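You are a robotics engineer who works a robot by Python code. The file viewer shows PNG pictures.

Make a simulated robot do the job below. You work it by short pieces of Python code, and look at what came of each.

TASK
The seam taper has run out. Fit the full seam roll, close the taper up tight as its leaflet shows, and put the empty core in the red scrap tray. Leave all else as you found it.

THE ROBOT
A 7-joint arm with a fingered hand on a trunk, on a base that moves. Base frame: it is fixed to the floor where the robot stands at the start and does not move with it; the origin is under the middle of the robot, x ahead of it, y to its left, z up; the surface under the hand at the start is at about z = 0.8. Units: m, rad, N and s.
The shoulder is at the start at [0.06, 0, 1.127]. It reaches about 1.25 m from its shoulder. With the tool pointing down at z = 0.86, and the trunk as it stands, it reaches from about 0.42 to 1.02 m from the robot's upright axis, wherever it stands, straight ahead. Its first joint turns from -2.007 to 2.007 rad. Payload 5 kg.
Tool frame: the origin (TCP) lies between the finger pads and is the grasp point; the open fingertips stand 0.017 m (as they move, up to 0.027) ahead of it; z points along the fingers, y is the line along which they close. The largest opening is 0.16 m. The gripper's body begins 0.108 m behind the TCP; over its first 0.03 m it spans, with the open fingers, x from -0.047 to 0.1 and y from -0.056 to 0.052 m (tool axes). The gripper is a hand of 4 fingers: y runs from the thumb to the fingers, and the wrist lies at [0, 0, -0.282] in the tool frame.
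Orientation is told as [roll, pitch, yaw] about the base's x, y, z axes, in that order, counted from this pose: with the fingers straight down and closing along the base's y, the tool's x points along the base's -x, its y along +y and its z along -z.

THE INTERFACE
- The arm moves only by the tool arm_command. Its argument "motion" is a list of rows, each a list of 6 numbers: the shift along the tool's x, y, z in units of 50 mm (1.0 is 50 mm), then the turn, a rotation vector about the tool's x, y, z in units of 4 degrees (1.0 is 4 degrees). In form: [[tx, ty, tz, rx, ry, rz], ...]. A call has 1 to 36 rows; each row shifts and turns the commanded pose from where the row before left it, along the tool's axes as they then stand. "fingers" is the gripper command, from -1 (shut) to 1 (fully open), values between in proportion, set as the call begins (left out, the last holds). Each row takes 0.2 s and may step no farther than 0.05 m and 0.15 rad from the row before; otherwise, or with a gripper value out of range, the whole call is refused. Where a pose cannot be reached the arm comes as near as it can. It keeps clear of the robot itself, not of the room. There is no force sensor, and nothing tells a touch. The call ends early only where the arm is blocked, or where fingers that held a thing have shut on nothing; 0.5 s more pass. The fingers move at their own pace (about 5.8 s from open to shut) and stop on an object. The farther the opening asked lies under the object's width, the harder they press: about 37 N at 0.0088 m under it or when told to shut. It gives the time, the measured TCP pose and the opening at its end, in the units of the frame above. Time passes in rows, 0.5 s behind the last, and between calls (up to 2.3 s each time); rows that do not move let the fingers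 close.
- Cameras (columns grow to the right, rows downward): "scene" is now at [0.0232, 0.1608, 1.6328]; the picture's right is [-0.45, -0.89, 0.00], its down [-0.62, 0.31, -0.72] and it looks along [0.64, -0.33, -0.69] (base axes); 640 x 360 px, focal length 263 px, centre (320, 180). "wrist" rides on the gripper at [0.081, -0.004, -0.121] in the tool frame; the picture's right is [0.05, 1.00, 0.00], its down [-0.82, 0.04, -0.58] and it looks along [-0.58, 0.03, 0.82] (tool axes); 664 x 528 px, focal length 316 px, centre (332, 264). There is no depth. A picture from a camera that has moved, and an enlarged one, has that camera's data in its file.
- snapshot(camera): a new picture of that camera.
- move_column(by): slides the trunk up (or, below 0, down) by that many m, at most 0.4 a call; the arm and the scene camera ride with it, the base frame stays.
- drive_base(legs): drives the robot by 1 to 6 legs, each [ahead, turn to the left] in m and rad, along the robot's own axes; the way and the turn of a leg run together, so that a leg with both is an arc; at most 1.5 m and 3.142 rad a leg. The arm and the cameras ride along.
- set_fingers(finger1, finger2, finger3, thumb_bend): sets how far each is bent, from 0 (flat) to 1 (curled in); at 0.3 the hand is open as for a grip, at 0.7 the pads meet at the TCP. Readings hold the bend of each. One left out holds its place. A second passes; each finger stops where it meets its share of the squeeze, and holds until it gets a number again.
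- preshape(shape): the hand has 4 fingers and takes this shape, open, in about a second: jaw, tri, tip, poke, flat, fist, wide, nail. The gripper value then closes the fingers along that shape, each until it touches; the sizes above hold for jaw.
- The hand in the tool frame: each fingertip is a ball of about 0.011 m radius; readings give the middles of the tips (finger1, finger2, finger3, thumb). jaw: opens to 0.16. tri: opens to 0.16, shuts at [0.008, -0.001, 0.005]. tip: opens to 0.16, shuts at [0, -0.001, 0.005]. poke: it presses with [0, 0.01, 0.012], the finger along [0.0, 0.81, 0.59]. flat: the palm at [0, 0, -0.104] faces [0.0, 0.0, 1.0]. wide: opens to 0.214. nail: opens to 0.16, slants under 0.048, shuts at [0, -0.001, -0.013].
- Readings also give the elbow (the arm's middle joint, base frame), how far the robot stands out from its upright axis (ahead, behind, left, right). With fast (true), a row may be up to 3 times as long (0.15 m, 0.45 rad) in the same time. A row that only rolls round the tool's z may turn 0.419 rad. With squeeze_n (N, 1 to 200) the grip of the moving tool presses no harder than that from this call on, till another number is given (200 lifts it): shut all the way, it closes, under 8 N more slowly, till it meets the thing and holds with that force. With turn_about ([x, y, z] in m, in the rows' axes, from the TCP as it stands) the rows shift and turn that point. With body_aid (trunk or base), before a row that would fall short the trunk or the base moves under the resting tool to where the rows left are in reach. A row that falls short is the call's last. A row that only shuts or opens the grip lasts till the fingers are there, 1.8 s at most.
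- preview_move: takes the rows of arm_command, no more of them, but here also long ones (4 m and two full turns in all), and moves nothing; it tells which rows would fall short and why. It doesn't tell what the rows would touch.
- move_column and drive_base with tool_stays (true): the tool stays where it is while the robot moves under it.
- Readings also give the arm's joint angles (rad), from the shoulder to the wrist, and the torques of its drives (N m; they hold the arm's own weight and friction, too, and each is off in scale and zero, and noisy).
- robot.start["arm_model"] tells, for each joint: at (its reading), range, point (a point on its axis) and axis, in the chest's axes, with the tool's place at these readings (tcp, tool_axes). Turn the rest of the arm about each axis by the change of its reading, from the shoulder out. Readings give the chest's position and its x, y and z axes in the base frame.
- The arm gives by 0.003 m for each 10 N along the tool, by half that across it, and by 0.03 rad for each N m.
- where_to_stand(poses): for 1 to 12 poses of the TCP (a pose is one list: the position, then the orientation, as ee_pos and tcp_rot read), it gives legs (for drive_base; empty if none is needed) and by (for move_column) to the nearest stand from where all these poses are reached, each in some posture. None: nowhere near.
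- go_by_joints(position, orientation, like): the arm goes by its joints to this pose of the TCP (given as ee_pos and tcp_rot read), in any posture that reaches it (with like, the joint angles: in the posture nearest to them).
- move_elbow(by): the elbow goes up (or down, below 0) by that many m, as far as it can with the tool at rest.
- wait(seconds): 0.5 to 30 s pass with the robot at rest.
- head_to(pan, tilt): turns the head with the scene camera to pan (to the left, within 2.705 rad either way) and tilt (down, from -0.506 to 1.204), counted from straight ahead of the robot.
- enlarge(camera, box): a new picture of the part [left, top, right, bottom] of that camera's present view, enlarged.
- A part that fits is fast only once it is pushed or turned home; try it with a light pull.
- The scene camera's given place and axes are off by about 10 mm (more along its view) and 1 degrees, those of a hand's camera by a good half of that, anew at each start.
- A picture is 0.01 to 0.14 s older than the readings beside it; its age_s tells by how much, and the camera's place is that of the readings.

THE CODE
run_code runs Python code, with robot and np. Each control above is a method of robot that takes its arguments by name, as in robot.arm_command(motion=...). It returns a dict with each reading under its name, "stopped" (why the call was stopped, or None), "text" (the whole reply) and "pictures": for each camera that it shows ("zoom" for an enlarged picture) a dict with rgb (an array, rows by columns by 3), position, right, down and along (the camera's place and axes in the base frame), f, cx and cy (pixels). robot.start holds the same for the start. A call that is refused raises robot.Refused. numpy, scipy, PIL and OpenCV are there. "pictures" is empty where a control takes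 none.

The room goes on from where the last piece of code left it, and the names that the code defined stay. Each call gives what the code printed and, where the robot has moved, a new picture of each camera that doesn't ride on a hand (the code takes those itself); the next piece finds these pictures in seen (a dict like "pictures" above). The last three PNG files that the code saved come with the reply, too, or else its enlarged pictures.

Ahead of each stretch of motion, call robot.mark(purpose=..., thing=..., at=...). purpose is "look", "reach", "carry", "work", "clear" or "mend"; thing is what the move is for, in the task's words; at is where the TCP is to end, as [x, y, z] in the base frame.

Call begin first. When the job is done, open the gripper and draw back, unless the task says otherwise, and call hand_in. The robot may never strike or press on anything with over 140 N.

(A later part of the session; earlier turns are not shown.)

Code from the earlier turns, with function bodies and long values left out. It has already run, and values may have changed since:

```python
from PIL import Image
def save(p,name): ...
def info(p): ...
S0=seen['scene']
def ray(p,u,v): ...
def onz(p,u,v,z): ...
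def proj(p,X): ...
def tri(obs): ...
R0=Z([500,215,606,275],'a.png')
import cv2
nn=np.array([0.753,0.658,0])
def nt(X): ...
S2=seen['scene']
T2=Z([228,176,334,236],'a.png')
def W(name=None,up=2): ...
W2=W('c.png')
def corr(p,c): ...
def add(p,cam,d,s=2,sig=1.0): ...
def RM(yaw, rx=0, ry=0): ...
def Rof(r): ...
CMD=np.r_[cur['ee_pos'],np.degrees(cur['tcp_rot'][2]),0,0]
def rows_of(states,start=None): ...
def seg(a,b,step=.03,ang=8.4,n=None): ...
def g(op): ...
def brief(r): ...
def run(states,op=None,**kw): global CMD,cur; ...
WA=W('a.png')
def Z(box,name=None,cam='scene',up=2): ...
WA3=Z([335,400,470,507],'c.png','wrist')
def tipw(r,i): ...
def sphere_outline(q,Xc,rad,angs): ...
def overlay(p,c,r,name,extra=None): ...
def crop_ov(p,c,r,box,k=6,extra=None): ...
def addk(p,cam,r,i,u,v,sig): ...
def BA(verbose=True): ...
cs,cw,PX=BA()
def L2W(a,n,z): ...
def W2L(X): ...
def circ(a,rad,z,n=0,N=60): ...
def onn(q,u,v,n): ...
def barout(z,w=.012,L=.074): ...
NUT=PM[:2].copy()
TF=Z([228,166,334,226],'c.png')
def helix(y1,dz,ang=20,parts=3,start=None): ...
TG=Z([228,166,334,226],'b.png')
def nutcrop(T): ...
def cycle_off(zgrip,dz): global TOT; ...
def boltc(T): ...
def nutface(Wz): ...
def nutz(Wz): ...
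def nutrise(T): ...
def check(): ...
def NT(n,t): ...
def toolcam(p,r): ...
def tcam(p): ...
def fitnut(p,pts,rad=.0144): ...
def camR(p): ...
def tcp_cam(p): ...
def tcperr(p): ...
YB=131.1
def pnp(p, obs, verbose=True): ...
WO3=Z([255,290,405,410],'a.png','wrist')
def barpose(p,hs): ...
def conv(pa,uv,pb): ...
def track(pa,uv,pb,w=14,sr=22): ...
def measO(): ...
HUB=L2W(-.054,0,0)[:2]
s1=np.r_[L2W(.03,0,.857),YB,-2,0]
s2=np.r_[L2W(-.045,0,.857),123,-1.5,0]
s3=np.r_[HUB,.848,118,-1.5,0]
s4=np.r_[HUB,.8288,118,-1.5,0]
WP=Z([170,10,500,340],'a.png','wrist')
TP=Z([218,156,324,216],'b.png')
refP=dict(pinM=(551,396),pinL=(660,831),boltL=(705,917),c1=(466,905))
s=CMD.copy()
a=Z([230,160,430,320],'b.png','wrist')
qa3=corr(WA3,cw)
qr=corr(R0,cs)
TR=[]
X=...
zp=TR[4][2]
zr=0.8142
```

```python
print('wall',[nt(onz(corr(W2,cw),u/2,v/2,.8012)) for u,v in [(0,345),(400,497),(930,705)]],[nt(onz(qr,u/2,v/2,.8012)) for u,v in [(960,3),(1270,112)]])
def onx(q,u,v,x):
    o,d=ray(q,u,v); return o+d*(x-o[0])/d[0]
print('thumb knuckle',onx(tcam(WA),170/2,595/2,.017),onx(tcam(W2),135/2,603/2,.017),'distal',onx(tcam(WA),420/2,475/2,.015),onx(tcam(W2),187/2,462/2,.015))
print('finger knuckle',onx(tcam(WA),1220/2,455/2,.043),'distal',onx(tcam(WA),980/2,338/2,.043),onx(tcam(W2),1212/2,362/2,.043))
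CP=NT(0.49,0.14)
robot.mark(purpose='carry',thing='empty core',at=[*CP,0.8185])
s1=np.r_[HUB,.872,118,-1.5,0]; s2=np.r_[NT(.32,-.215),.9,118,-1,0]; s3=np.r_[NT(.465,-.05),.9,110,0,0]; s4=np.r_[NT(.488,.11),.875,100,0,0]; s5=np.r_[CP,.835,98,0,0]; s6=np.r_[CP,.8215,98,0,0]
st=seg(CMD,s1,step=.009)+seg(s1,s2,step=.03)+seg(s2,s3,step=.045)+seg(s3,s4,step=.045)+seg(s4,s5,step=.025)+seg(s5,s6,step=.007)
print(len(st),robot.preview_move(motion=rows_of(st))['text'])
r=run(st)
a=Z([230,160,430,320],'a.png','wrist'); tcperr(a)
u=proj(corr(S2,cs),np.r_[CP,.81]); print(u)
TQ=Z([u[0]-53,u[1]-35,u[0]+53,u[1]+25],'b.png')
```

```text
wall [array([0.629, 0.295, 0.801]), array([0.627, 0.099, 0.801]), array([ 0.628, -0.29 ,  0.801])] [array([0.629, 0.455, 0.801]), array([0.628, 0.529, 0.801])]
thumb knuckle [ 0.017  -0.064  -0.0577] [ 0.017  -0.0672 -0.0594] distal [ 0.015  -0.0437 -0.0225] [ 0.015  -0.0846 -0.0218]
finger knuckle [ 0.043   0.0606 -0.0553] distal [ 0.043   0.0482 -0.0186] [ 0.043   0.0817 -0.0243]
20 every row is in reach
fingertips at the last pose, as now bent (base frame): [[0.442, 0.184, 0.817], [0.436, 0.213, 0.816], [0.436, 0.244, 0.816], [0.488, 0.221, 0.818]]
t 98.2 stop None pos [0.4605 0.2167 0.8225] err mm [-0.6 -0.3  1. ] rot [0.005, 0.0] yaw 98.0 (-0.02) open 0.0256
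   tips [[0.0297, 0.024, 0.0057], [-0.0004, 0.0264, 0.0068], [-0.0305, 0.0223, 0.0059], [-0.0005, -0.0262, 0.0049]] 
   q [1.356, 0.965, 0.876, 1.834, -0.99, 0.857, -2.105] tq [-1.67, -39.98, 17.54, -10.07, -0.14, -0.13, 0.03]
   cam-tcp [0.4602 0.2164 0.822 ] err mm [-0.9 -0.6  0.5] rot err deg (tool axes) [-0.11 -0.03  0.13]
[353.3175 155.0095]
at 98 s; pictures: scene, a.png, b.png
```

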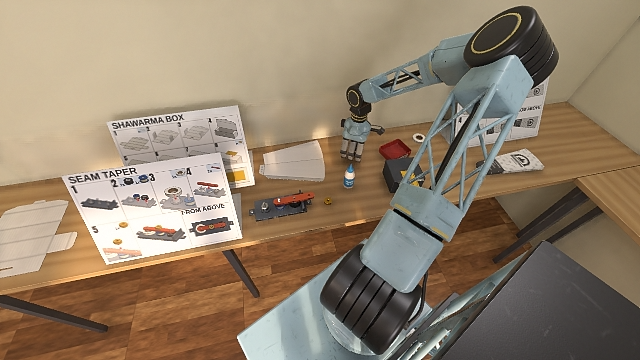

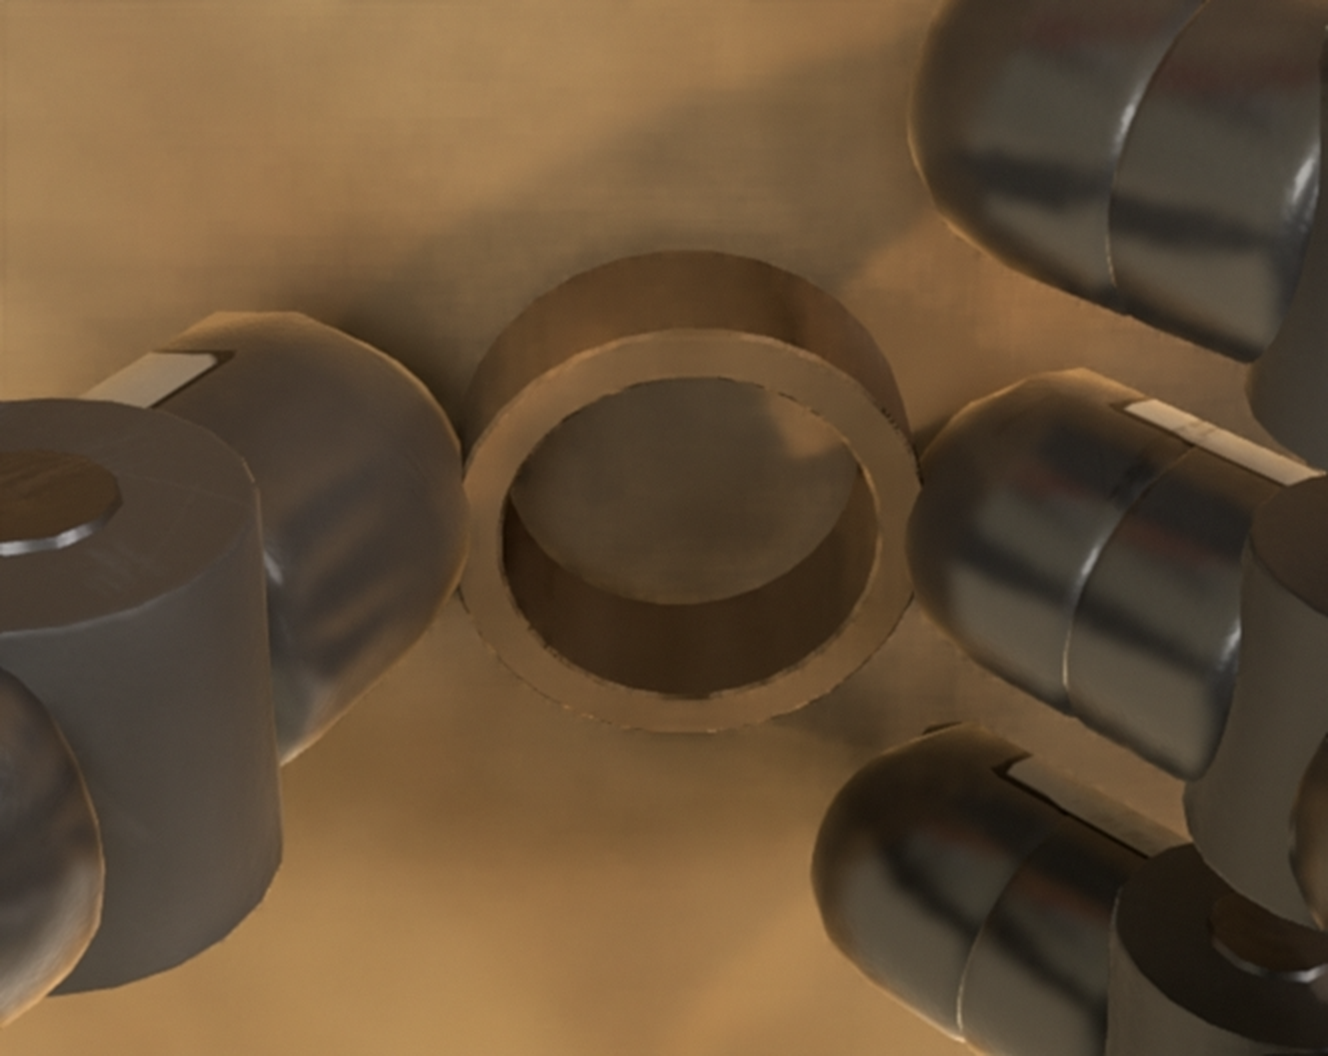

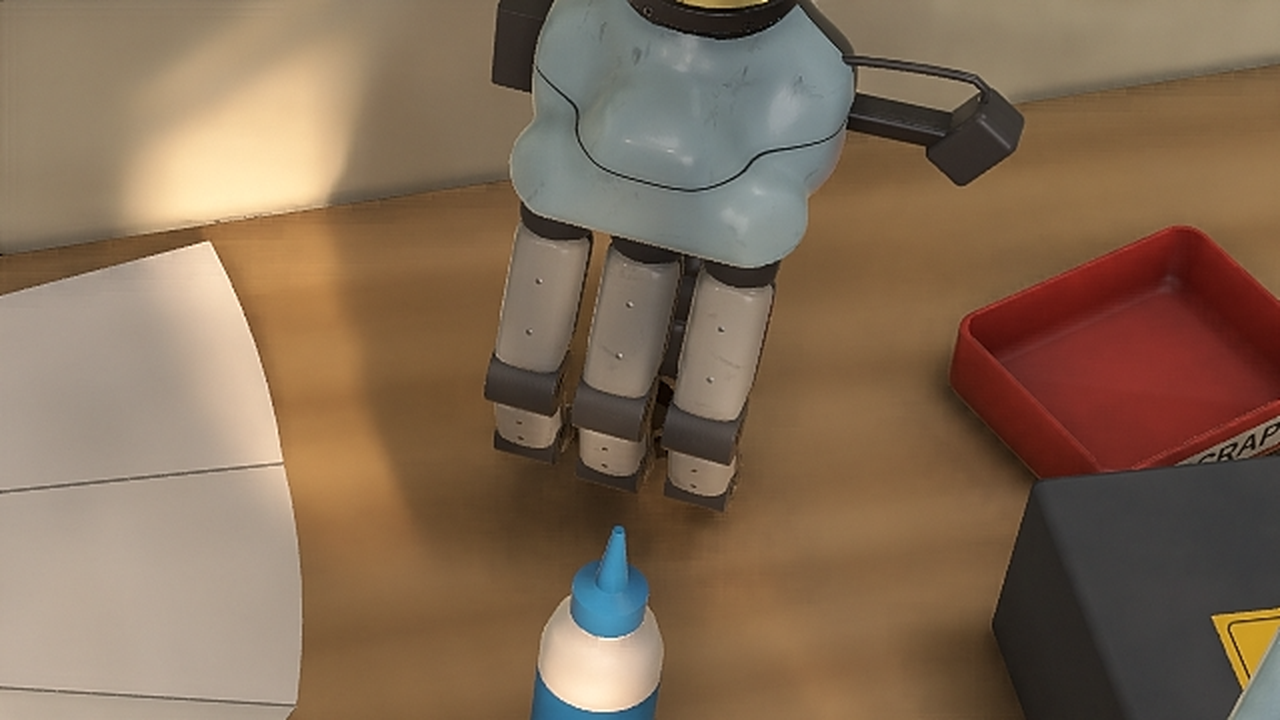

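```python
s=CMD.copy(); s[2]=.8172
r=run(seg(CMD,s,n=2))
a0=Z([230,160,430,320],None,'wrist'); tcperr(a0)
robot.mark(purpose='clear',thing='empty core',at=[*CP,0.86])
r=run([CMD.copy()],op=0.046)
WR=Z([230,160,430,320],'a.png','wrist'); tcperr(WR); CORECMD=CMD.copy()
RP=np.array([0.697,-0.0004])
robot.mark(purpose='reach',thing='full seam roll',at=[*RP,0.8175])
s1=np.r_[CP,.842,98,0,0]; s2=np.r_[NT(.497,.175),.885,98,0,0]; s3=np.r_[NT(.522,.43),.885,98,0,0]; s4=np.r_[RP,.855,98,0,0]
st=seg(CMD,s1,step=.013)+seg(s1,s2,step=.03)+seg(s2,s3,step=.045)+seg(s3,s4,step=.022)
print(len(st),robot.preview_move(motion=rows_of(st))['text'])
r=run(st,op=0.072)
WS=Z([170,60,500,322],'b.png','wrist'); tcperr(WS)
u=proj(corr(S2,cs),np.r_[RP,.81])
TS=Z([u[0]-53,u[1]-35,u[0]+53,u[1]+25],'c.png')
```

```text
t 98.8 stop None pos [0.462  0.2175 0.8196] err mm [0.9 0.5 2.4] rot [0.0, -0.002] yaw 98.0 (0.03) open 0.0257
   tips [[0.0297, 0.024, 0.0057], [-0.0004, 0.0264, 0.0068], [-0.0305, 0.0223, 0.0059], [0.0001, -0.0254, 0.0043]] 
   q [1.354, 0.969, 0.873, 1.834, -0.995, 0.85, -2.103] tq [-2.7, -38.02, 15.49, -7.02, -0.02, -0.09, 0.12]
   cam-tcp [0.4622 0.2168 0.8195] err mm [ 1.1 -0.2  2.3] rot err deg (tool axes) [-0.03 -0.07  0.04]
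t 100.5 stop None pos [0.4605 0.2187 0.8193] err mm [-0.6  1.7  2.1] rot [0.002, -0.001] yaw 98.0 (0.03) open 0.05
   tips [[0.0297, 0.0332, 0.0057], [0.0005, 0.0378, 0.0062], [-0.0299, 0.0321, 0.0061], [-0.0005, -0.0376, 0.0042]] 
   q [1.354, 0.969, 0.873, 1.834, -0.995, 0.85, -2.103] tq [-2.23, -38.95, 16.22, -8.1, -0.14, -0.36, 0.11]
   cam-tcp [0.4617 0.2158 0.8185] err mm [ 0.6 -1.2  1.3] rot err deg (tool axes) [-0.02  0.04 -0.03]
12 every row is in reach
fingertips at the last pose, as now bent (base frame): [[0.668, -0.035, 0.849], [0.659, -0.006, 0.849], [0.661, 0.025, 0.849], [0.734, 0.005, 0.851]]
t 103.4 stop None pos [ 0.6969 -0.0001  0.8548] err mm [-0.1  0.3 -0.2] rot [0.003, -0.002] yaw 98.0 (0.03) open 0.0713
   tips [[0.0299, 0.0457, 0.0062], [0.0005, 0.0463, 0.0075], [-0.0302, 0.0458, 0.0063], [0.0001, -0.0478, 0.0043]] 
   q [1.539, 1.168, 0.902, 1.229, -0.906, 1.155, -2.735] tq [-1.74, -49.88, 18.08, -12.24, -0.03, -0.27, 0.1]
   cam-tcp [ 0.6978 -0.0008  0.8538] err mm [ 0.8 -0.4 -1.2] rot err deg (tool axes) [-0.17 -0.03  0.07]
at 104 s; pictures: scene, a.png, b.png, c.png
```

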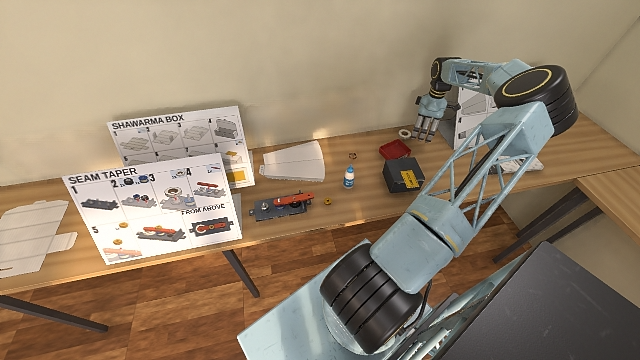

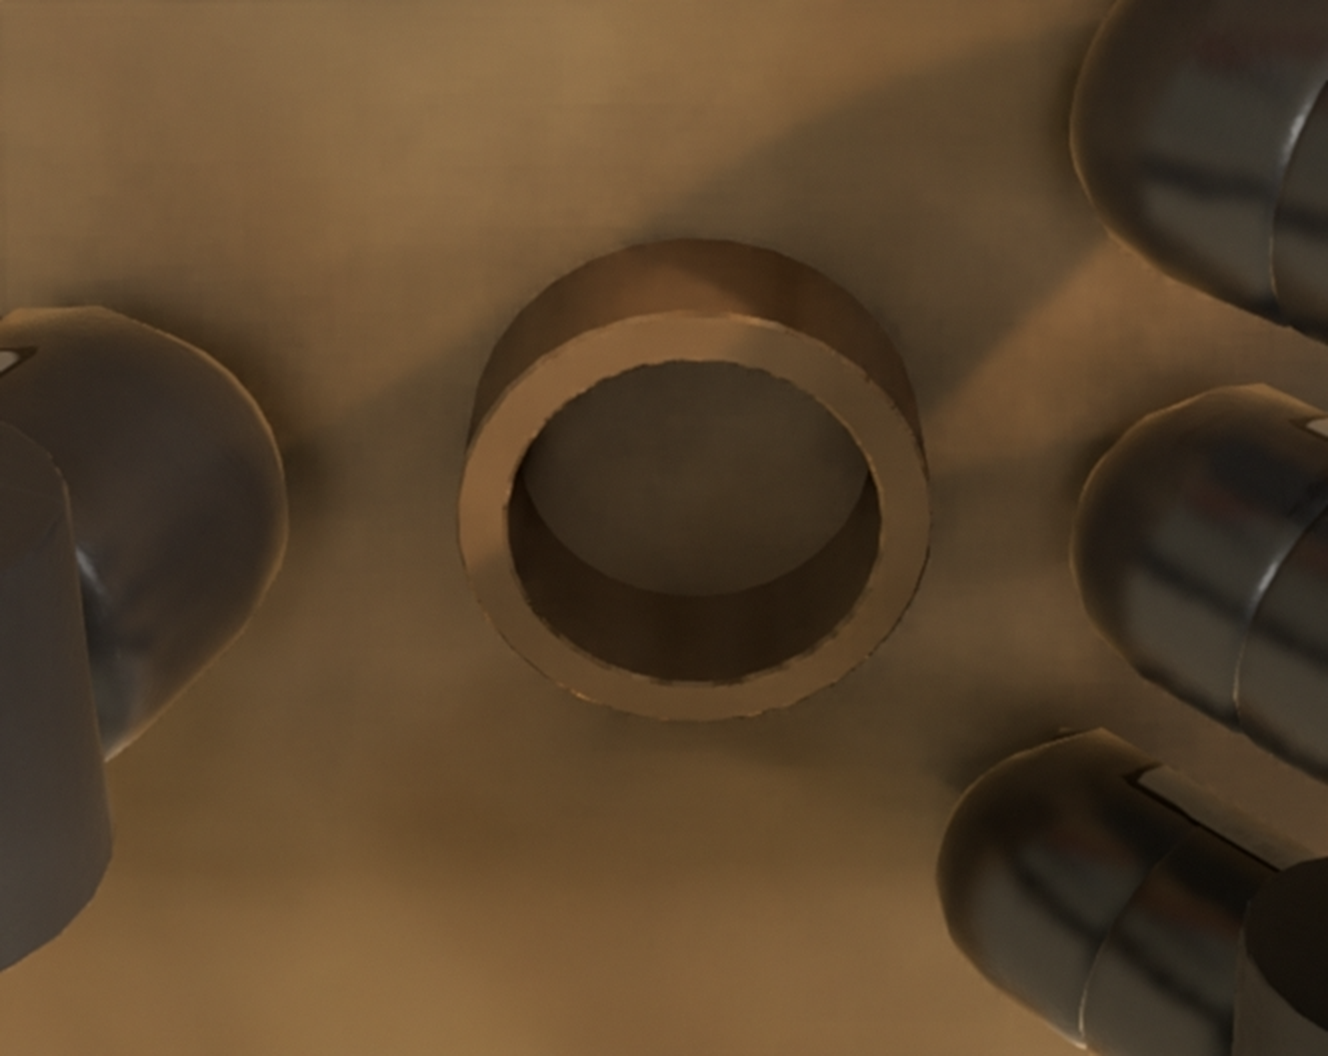

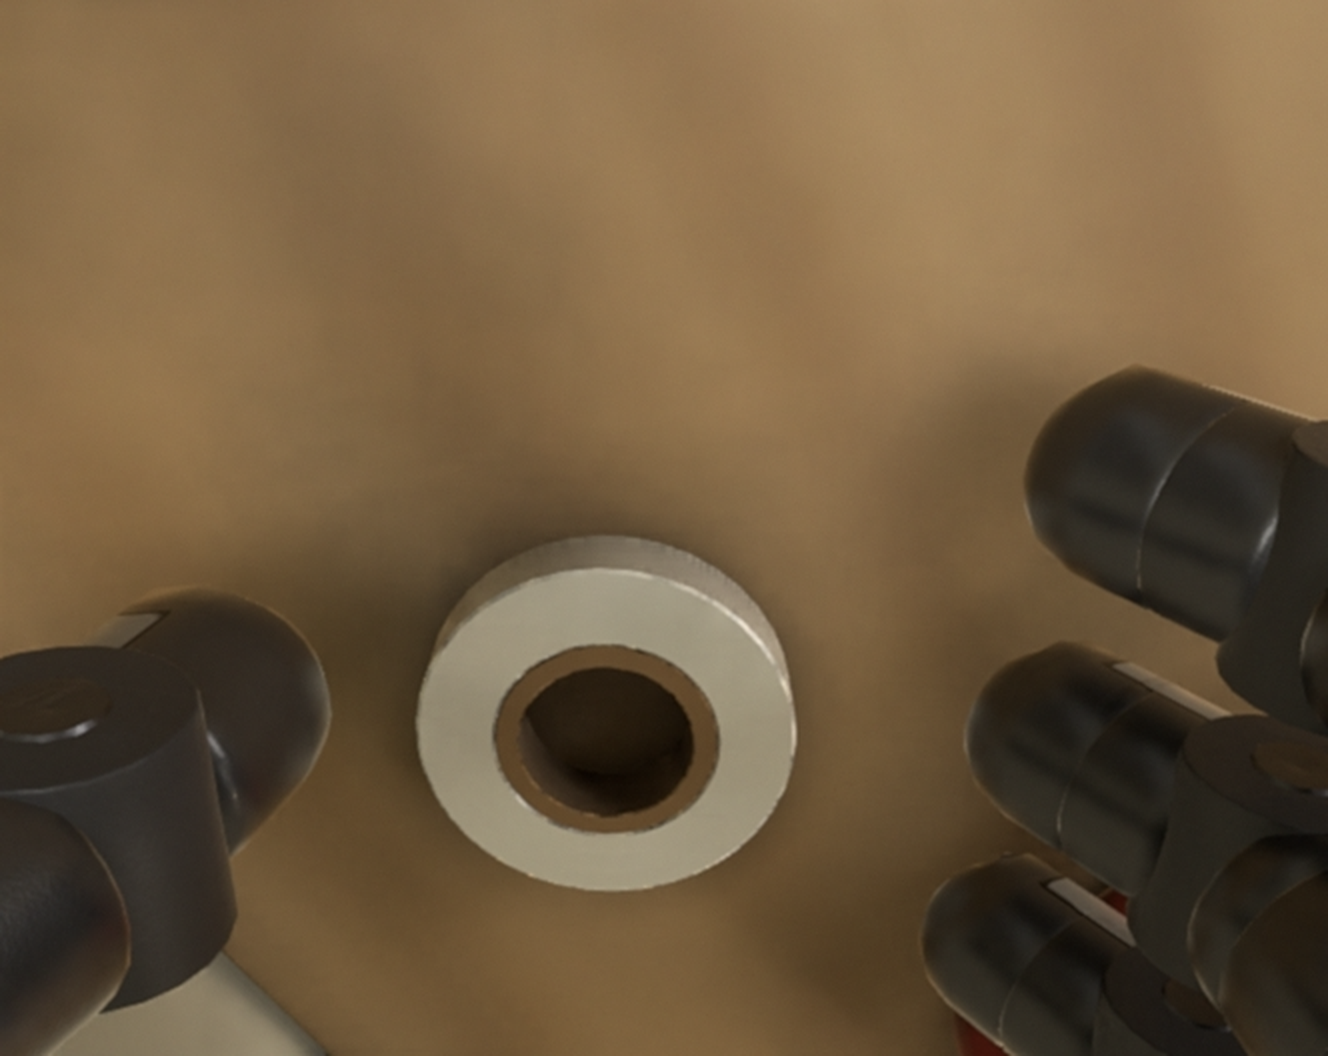

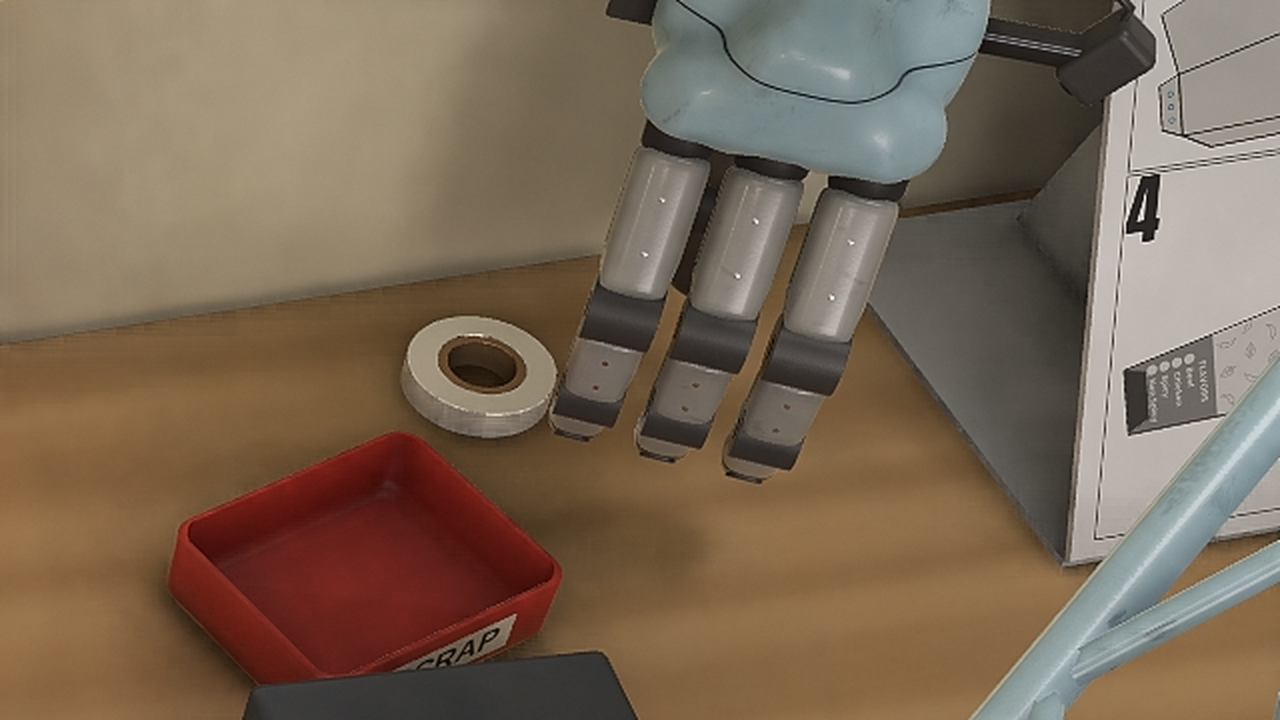

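```python
qs=corr(WS,cw); qts=corr(TS,cs)
X,e=tri([(qs,607/2,742/2),(qts,482/2,364/2)]); print('roll',X,nt(X),e)
print([onz(qs,u/2,v/2,.8142) for u,v in [(497,738),(718,742),(607,645),(607,832)]])
print([nt(onz(qs,u/2,v/2,.8142)) for u,v in [(417,720),(797,730),(607,570),(607,891)]])
print('tray',[nt(onz(qts,u/2,v/2,.832)) for u,v in [(175,522),(402,428),(565,568)]])
print('wall',[nt(onz(qs,u/2,v/2,.8012)) for u,v in [(225,955),(325,1053)]])
S3=robot.snapshot(camera='scene')['pictures']['scene']
d=np.abs(S3['rgb'].astype(int)-S2['rgb'].astype(int)).max(2)
Image.fromarray(np.clip(d*3,0,255).astype(np.uint8)).resize((1280,720)).save('a.png')
WS2=Z([170,60,500,322],None,'wrist'); print(track(WS,(607,742),WS2,w=60,sr=20))
W('b.png');
```

```text
roll [0.7034 0.0534 0.797 ] [0.565 0.423 0.797] [array([-22.2,  42.6]), array([12.2, 17.3])]
[array([0.7159, 0.0268, 0.8142]), array([0.6841, 0.0213, 0.8142]), array([0.7027, 0.0088, 0.8142]), array([0.6973, 0.0405, 0.8142])]
[array([0.565, 0.459, 0.814]), array([0.518, 0.43 , 0.814]), array([0.529, 0.465, 0.814]), array([0.558, 0.418, 0.814])]
tray [array([0.495, 0.255, 0.832]), array([0.524, 0.354, 0.832]), array([0.444, 0.381, 0.832])]
wall [array([0.631, 0.432, 0.801]), array([0.631, 0.403, 0.801])]
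weak (607, 742) 0.4846610426902771
(593.5, 728.0)
at 104 s; pictures: a.png, b.png
```

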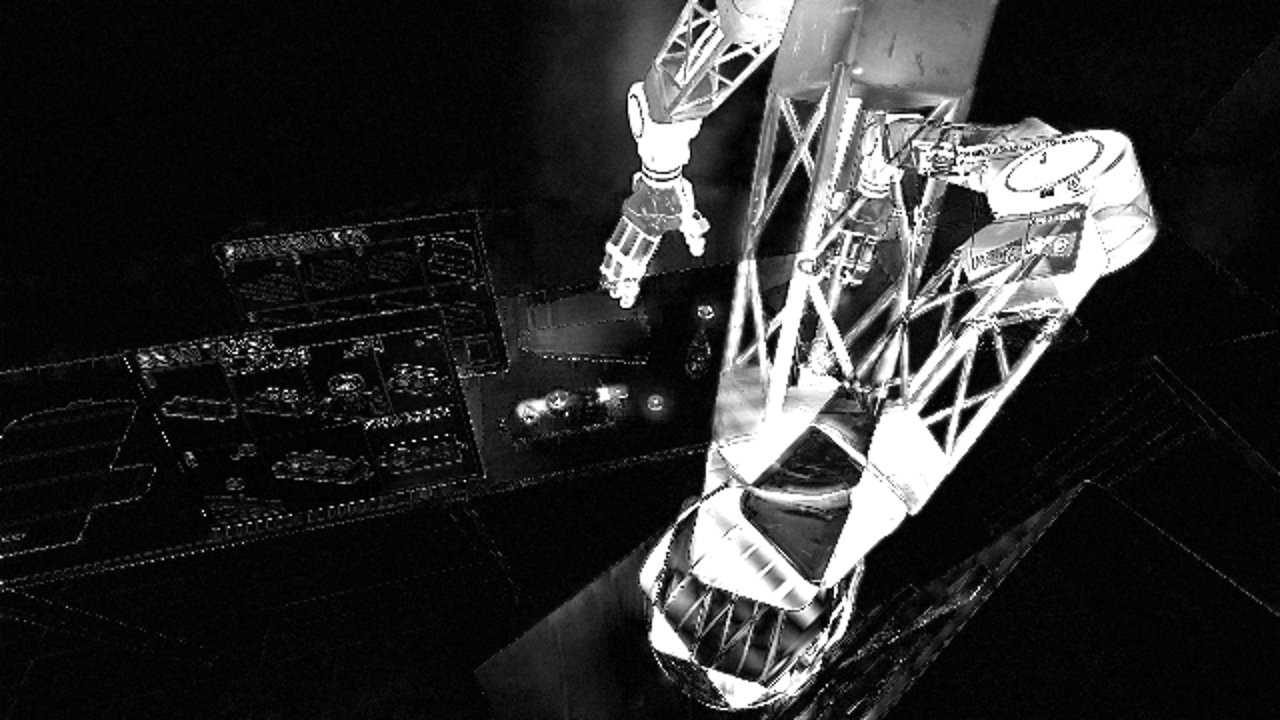

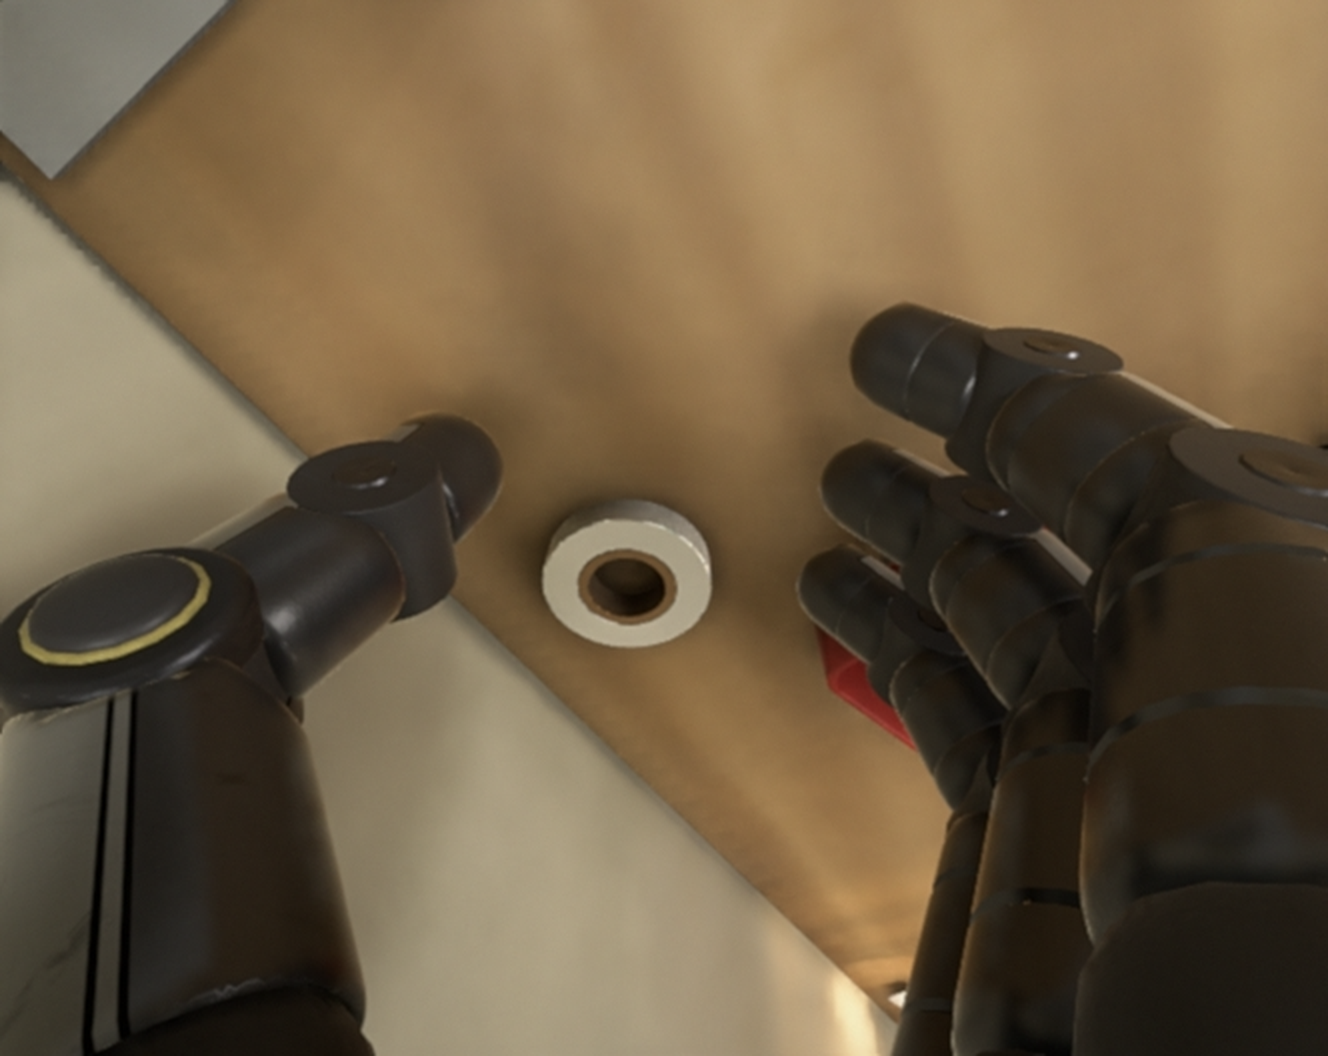

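```python
WS3=Z([240,230,390,350],'a.png','wrist')
TS3=Z([360,105,466,165],'b.png')
WS4=Z([240,230,390,350],None,'wrist'); print(track(WS3,(664,528),WS4,w=120,sr=20))
def ringfit(p,z=None,tool=False,show=None):
    # brown core ring inside the white roll: outer contour
    im=p['rgb'].astype(float); sat=(im[...,0]-im[...,2])/(im[...,0]+1)
    m=((sat<.3)&(im.mean(2)>115)).astype(np.uint8); m=cv2.morphologyEx(m,cv2.MORPH_OPEN,np.ones((3,3)))
    n,lab,stt,_=cv2.connectedComponentsWithStats(m); i=1+np.argmax(stt[1:,4])
    cn,h=cv2.findContours((lab==i).astype(np.uint8),cv2.RETR_CCOMP,cv2.CHAIN_APPROX_NONE); cn=sorted(cn,key=cv2.contourArea)[::-1]
    return cn[1][:,0,:]+.5
def circle3(q,pts,z):
    P=np.array([onz(q,u,v,z)[:2] for u,v in pts]); A=np.c_[2*P,np.ones(len(P))]; x=np.linalg.lstsq(A,(P**2).sum(1),rcond=None)[0]; return x[:2],np.sqrt(x[2]+x[:2]@x[:2])
c,rad=circle3(corr(WS4,cw),ringfit(WS4),.8142); print(c,rad,nt(np.r_[c,0])); print(nt(onz(qts,241,182,.8142)))
```

```text
(664.0, 528.0)
[0.6981 0.0634] 0.01667139389513637 [0.567 0.412 0.   ]
[0.568 0.409 0.814]
at 104 s; pictures: a.png, b.png
```

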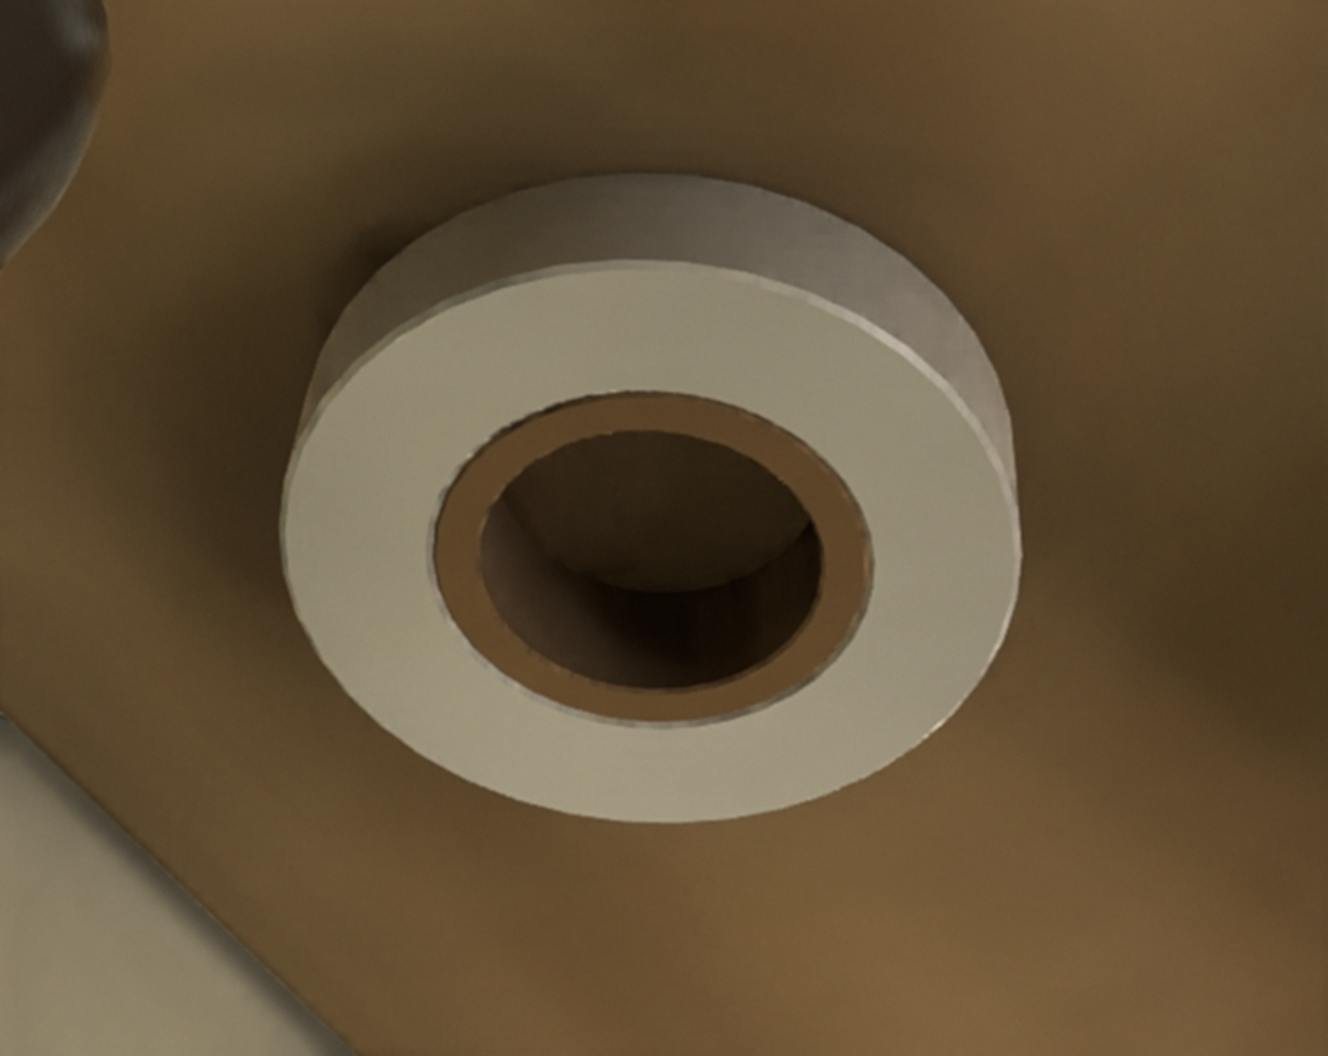

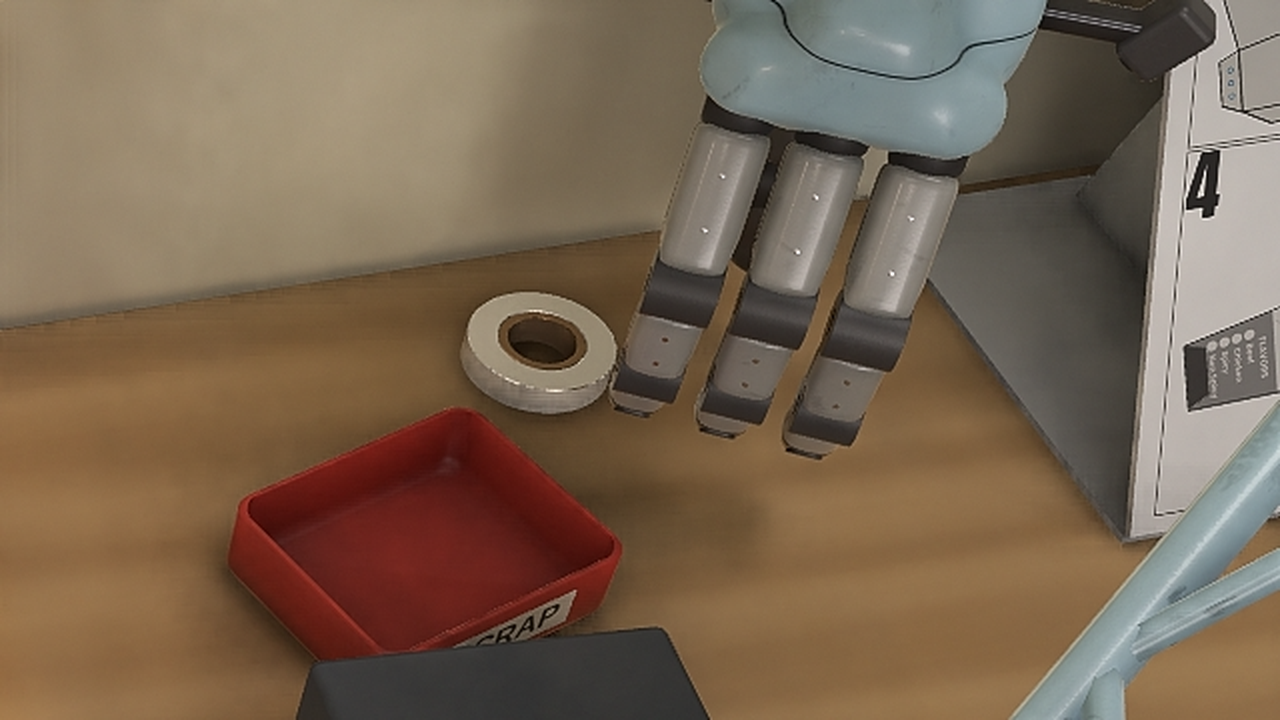

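```python
ROLL=c.copy()
def intool(p,st):
    q=corr(p,cs); R=RM(*st[3:]); t=dict(q); t['position']=R.T@(q['position']-np.array(st[:3]))
    for k in('right','down','along'): t[k]=R.T@q[k]
    return t
tF=intool(TF,[*NUT,.8614,-124,0,0]); tG=intool(TG,[*NUT,.8624,131,0,0]); tP=intool(TP,[*HUB,.8287,118,-1.5,0])
for a_,b_,c_ in [((605,227),(281,52),(233,231)),((655,208),(286,91),(217,268)),((668,280),(305,167),(235,341))]:
    print(tri([(tF,a_[0]/2,a_[1]/2),(tG,b_[0]/2,b_[1]/2),(tP,c_[0]/2,c_[1]/2)]))
rim=np.array([onz(corr(TS3,cs),u/2,v/2,.832) for u,v in [(245,494),(350,449),(420,419),(450,408),(465,408),(480,415),(510,441),(560,485),(618,540)]]); print([nt(x) for x in rim])
rimd=np.concatenate([np.linspace(rim[i],rim[i+1],10) for i in range(len(rim)-1)]); rimd=np.concatenate([rimd-[0,0,d] for d in np.arange(0,.03,.004)])
def clear(yaw,xc,op,ry=0):
    R=RM(yaw,-1,ry); P=np.r_[ROLL,.818]-R@[xc,0,0]
    w=lambda v:P+R@np.array(v)
    wall=min(.629-w(v)@nn for v in [(-.064,.011,-.125),(-.064,-.011,-.125),(-.043,.08,-.055),(-.05,.045,-.11),(-.017,-.083,-.058)])
    tr=min(np.linalg.norm(rimd-w(v),axis=1).min()-.0135 for x in(.03,0) for v in np.linspace((x,op/2+.011,.006),(x,.058,-.02),8))
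    return P,round(wall*1e3,1),round(tr*1e3,1)
for yaw in(20,25,30,35,41):
    for xc in(-.006,-.009,-.012): print(yaw,xc,clear(yaw,xc,.068)[1:],clear(yaw,xc,.068,-1.5)[1:])
```

```text
(array([-0.0642, -0.0084, -0.1547]), [array([-0.8, -0.3]), array([-0.2, -1.3]), array([-0.5,  1.8])])
(array([-0.0645,  0.0047, -0.1549]), [array([-0.3, -0.5]), array([-2. , -1.6]), array([1.3, 2.1])])
(array([-0.0657,  0.0053, -0.1263]), [array([1.5, 0.2]), array([-2.5, -2.2]), array([2.9, 1.4])])
[array([0.496, 0.259, 0.832]), array([0.51 , 0.305, 0.832]), array([0.52 , 0.335, 0.832]), array([0.523, 0.348, 0.832]), array([0.522, 0.354, 0.832]), array([0.517, 0.358, 0.832]), array([0.502, 0.363, 0.832]), array([0.477, 0.371, 0.832]), array([0.446, 0.379, 0.832])]
20 -0.006 (np.float64(-1.4), np.float64(15.0)) (np.float64(-0.0), np.float64(15.1))
20 -0.009 (np.float64(1.4), np.float64(12.0)) (np.float64(2.8), np.float64(12.1))
20 -0.012 (np.float64(4.2), np.float64(9.0)) (np.float64(5.6), np.float64(9.2))
25 -0.006 (np.float64(3.5), np.float64(10.7)) (np.float64(5.5), np.float64(10.8))
25 -0.009 (np.float64(6.4), np.float64(7.7)) (np.float64(8.4), np.float64(7.9))
25 -0.012 (np.float64(9.2), np.float64(4.7)) (np.float64(11.3), np.float64(4.9))
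30 -0.006 (np.float64(3.0), np.float64(6.5)) (np.float64(6.3), np.float64(6.3))
30 -0.009 (np.float64(6.0), np.float64(3.5)) (np.float64(9.2), np.float64(3.3))
30 -0.012 (np.float64(8.9), np.float64(0.5)) (np.float64(12.1), np.float64(0.3))
35 -0.006 (np.float64(3.0), np.float64(2.0)) (np.float64(6.3), np.float64(1.6))
35 -0.009 (np.float64(6.0), np.float64(-1.0)) (np.float64(9.3), np.float64(-1.4))
35 -0.012 (np.float64(9.0), np.float64(-4.0)) (np.float64(12.3), np.float64(-4.3))
41 -0.006 (np.float64(3.6), np.float64(-2.9)) (np.float64(6.9), np.float64(-3.5))
41 -0.009 (np.float64(6.6), np.float64(-5.6)) (np.float64(9.9), np.float64(-6.3))
41 -0.012 (np.float64(9.6), np.float64(-8.1)) (np.float64(12.9), np.float64(-9.0))
at 104 s; pictures: none, as the robot has not moved
```

```python
P,w_,t_=clear(26,-.009,.068,-1); print(P,w_,t_)
robot.mark(purpose='reach',thing='full seam roll',at=list(P))
s1=np.r_[P[:2]-nn[:2]*.004,.86,30,-1,-1]; s2=np.r_[P[:2],.848,26,-1,-1]
st=seg(CMD,s1)+seg(s1,s2,n=2)
print(robot.preview_move(motion=rows_of(st))['text'])
r=run(st,op=0.068)
WT=Z([170,60,500,322],'a.png','wrist'); tcperr(WT)
TT=Z([350,95,456,155],'b.png')
c,rad=circle3(corr(WT,cw),ringfit(WT),.8142); print(c,rad,nt(np.r_[c,0]))
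```

```text
[0.69   0.0595 0.8178] 8.4 7.0
every row is in reach
fingertips at the last pose, as now bent (base frame): [[0.643, 0.088, 0.842], [0.67, 0.101, 0.842], [0.697, 0.114, 0.844], [0.711, 0.016, 0.843]]
t 106.4 stop None pos [0.6911 0.0592 0.8468] err mm [ 1.1 -0.3 -1.2] rot [0.021, -0.015] yaw 26.0 (-0.10) open 0.0677
   tips [[0.0298, 0.0433, 0.0067], [-0.0004, 0.0454, 0.0062], [-0.0303, 0.0451, 0.006], [-0.0002, -0.0458, 0.0037]] 
   q [1.396, 1.089, 0.702, 1.25, -0.7, 1.033, -1.501] tq [-2.25, -51.13, 15.36, -15.25, -0.04, -0.23, -0.08]
   cam-tcp [0.691  0.0588 0.8482] err mm [ 1.  -0.7  0.2] rot err deg (tool axes) [-0.08  0.16  0.1 ]
[0.7519 0.1105] 0.0005982161612435 [0.639 0.412 0.   ]
at 106 s; pictures: scene, a.png, b.png
```

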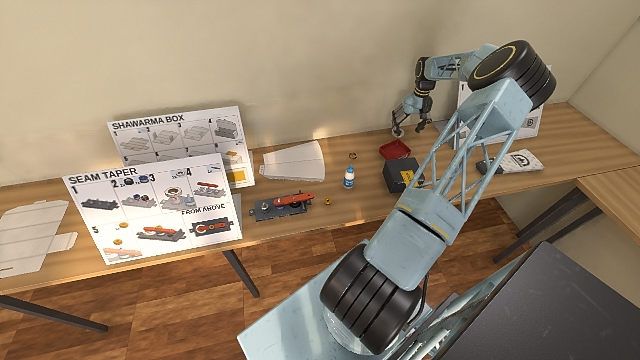

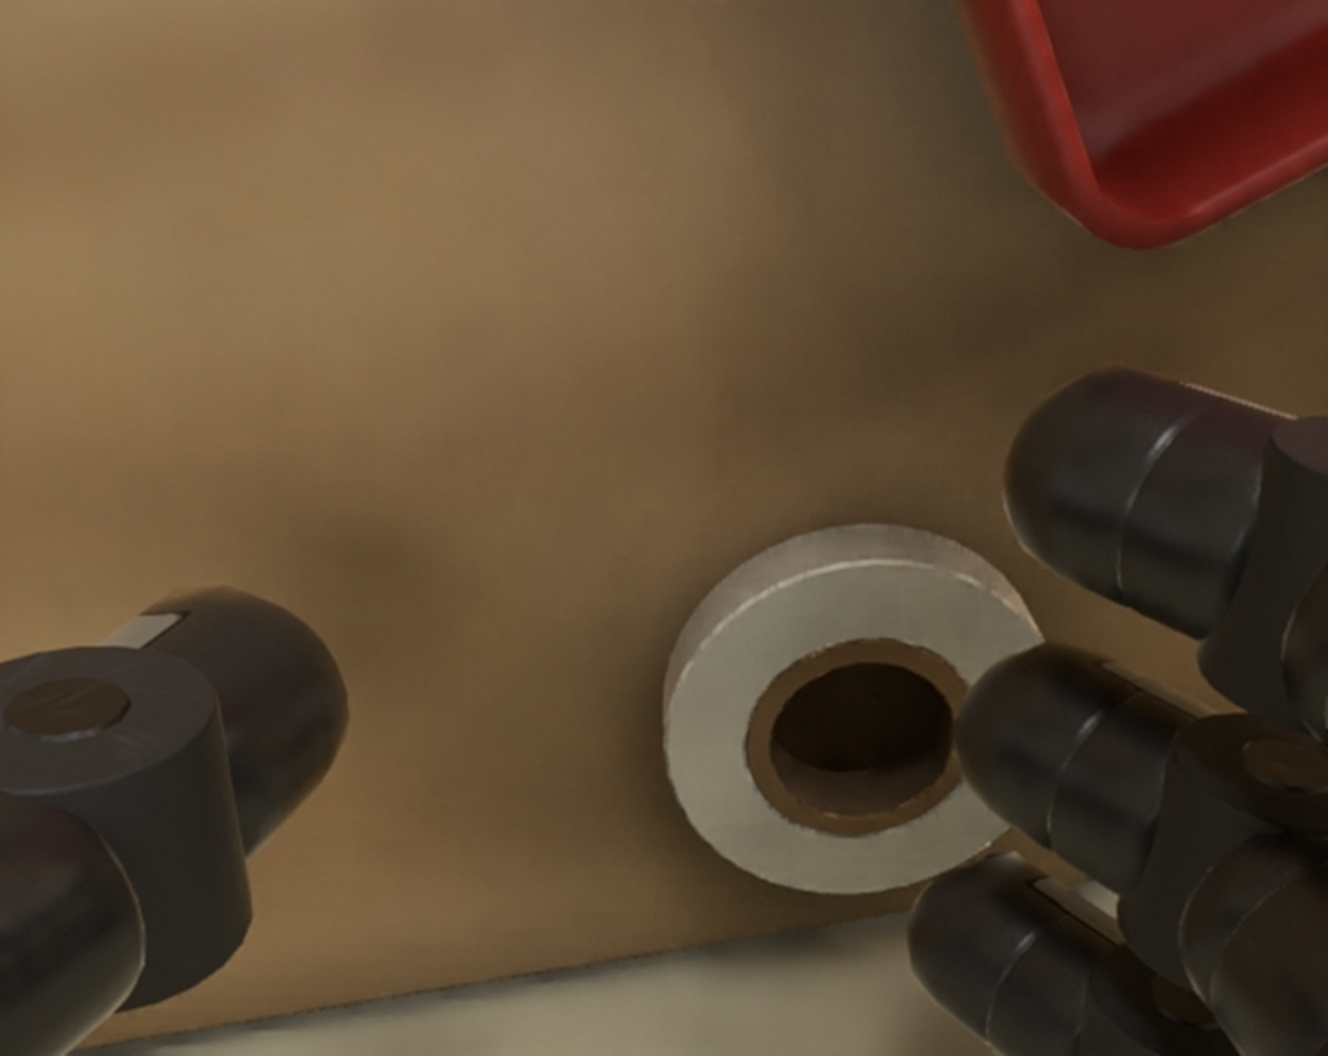

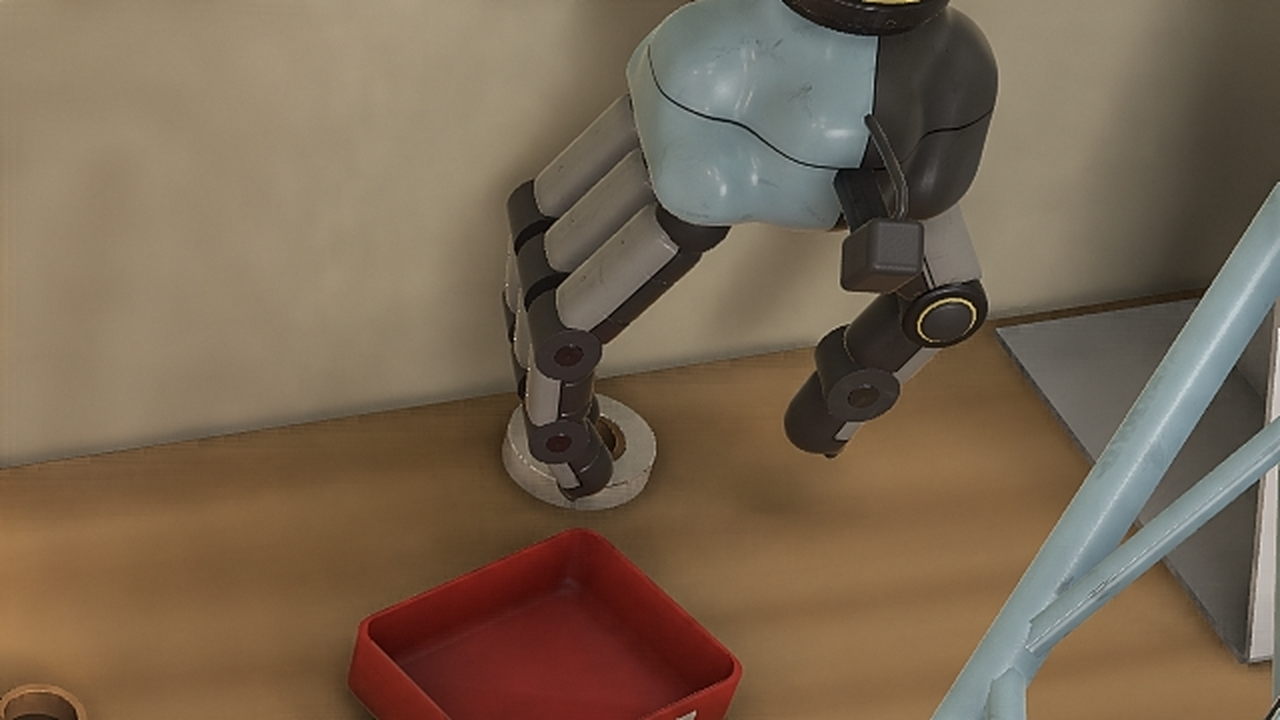

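```python
import time
out=[]
for i in range(3):
    rr=robot.enlarge(camera='wrist',box=[300,160,530,343]); out.append(rr['pictures']['zoom']); print(rr.get('taken'),rr['text'])
print(track(out[0],(400,528),out[2],w=80,sr=20))
Image.fromarray(out[2]['rgb']).resize((1328,1056),Image.LANCZOS).save('a.png'); WU=out[2]
TU=Z([350,95,456,155],'b.png')
q=corr(WT,cw); c,rad=circle3(q,np.array([(747,745),(870,638),(850,836),(780,675),(780,812),(930,812),(940,658)])/2,.8142); print(c,rad,nt(np.r_[c,0]))
print('wall',[nt(onz(q,u/2,v/2,.8012)) for u,v in [(100,1043),(500,978),(900,912)]])
print('tray',[nt(onz(q,u/2,v/2,.832)) for u,v in [(1140,249),(1320,172),(1085,222)]])
```

```text
None 2.89 times; it has an f, cx and cy of its own
None 2.89 times; it has an f, cx and cy of its own
None 2.89 times; it has an f, cx and cy of its own
(400.0, 528.0)
[0.6956 0.0956] 0.016480321476623042 [0.587 0.386 0.   ]
wall [array([0.63 , 0.529, 0.801]), array([0.631, 0.453, 0.801]), array([0.631, 0.383, 0.801])]
tray [array([0.523, 0.353, 0.832]), array([0.52 , 0.337, 0.832]), array([0.519, 0.359, 0.832])]
at 106 s; pictures: a.png, b.png
```

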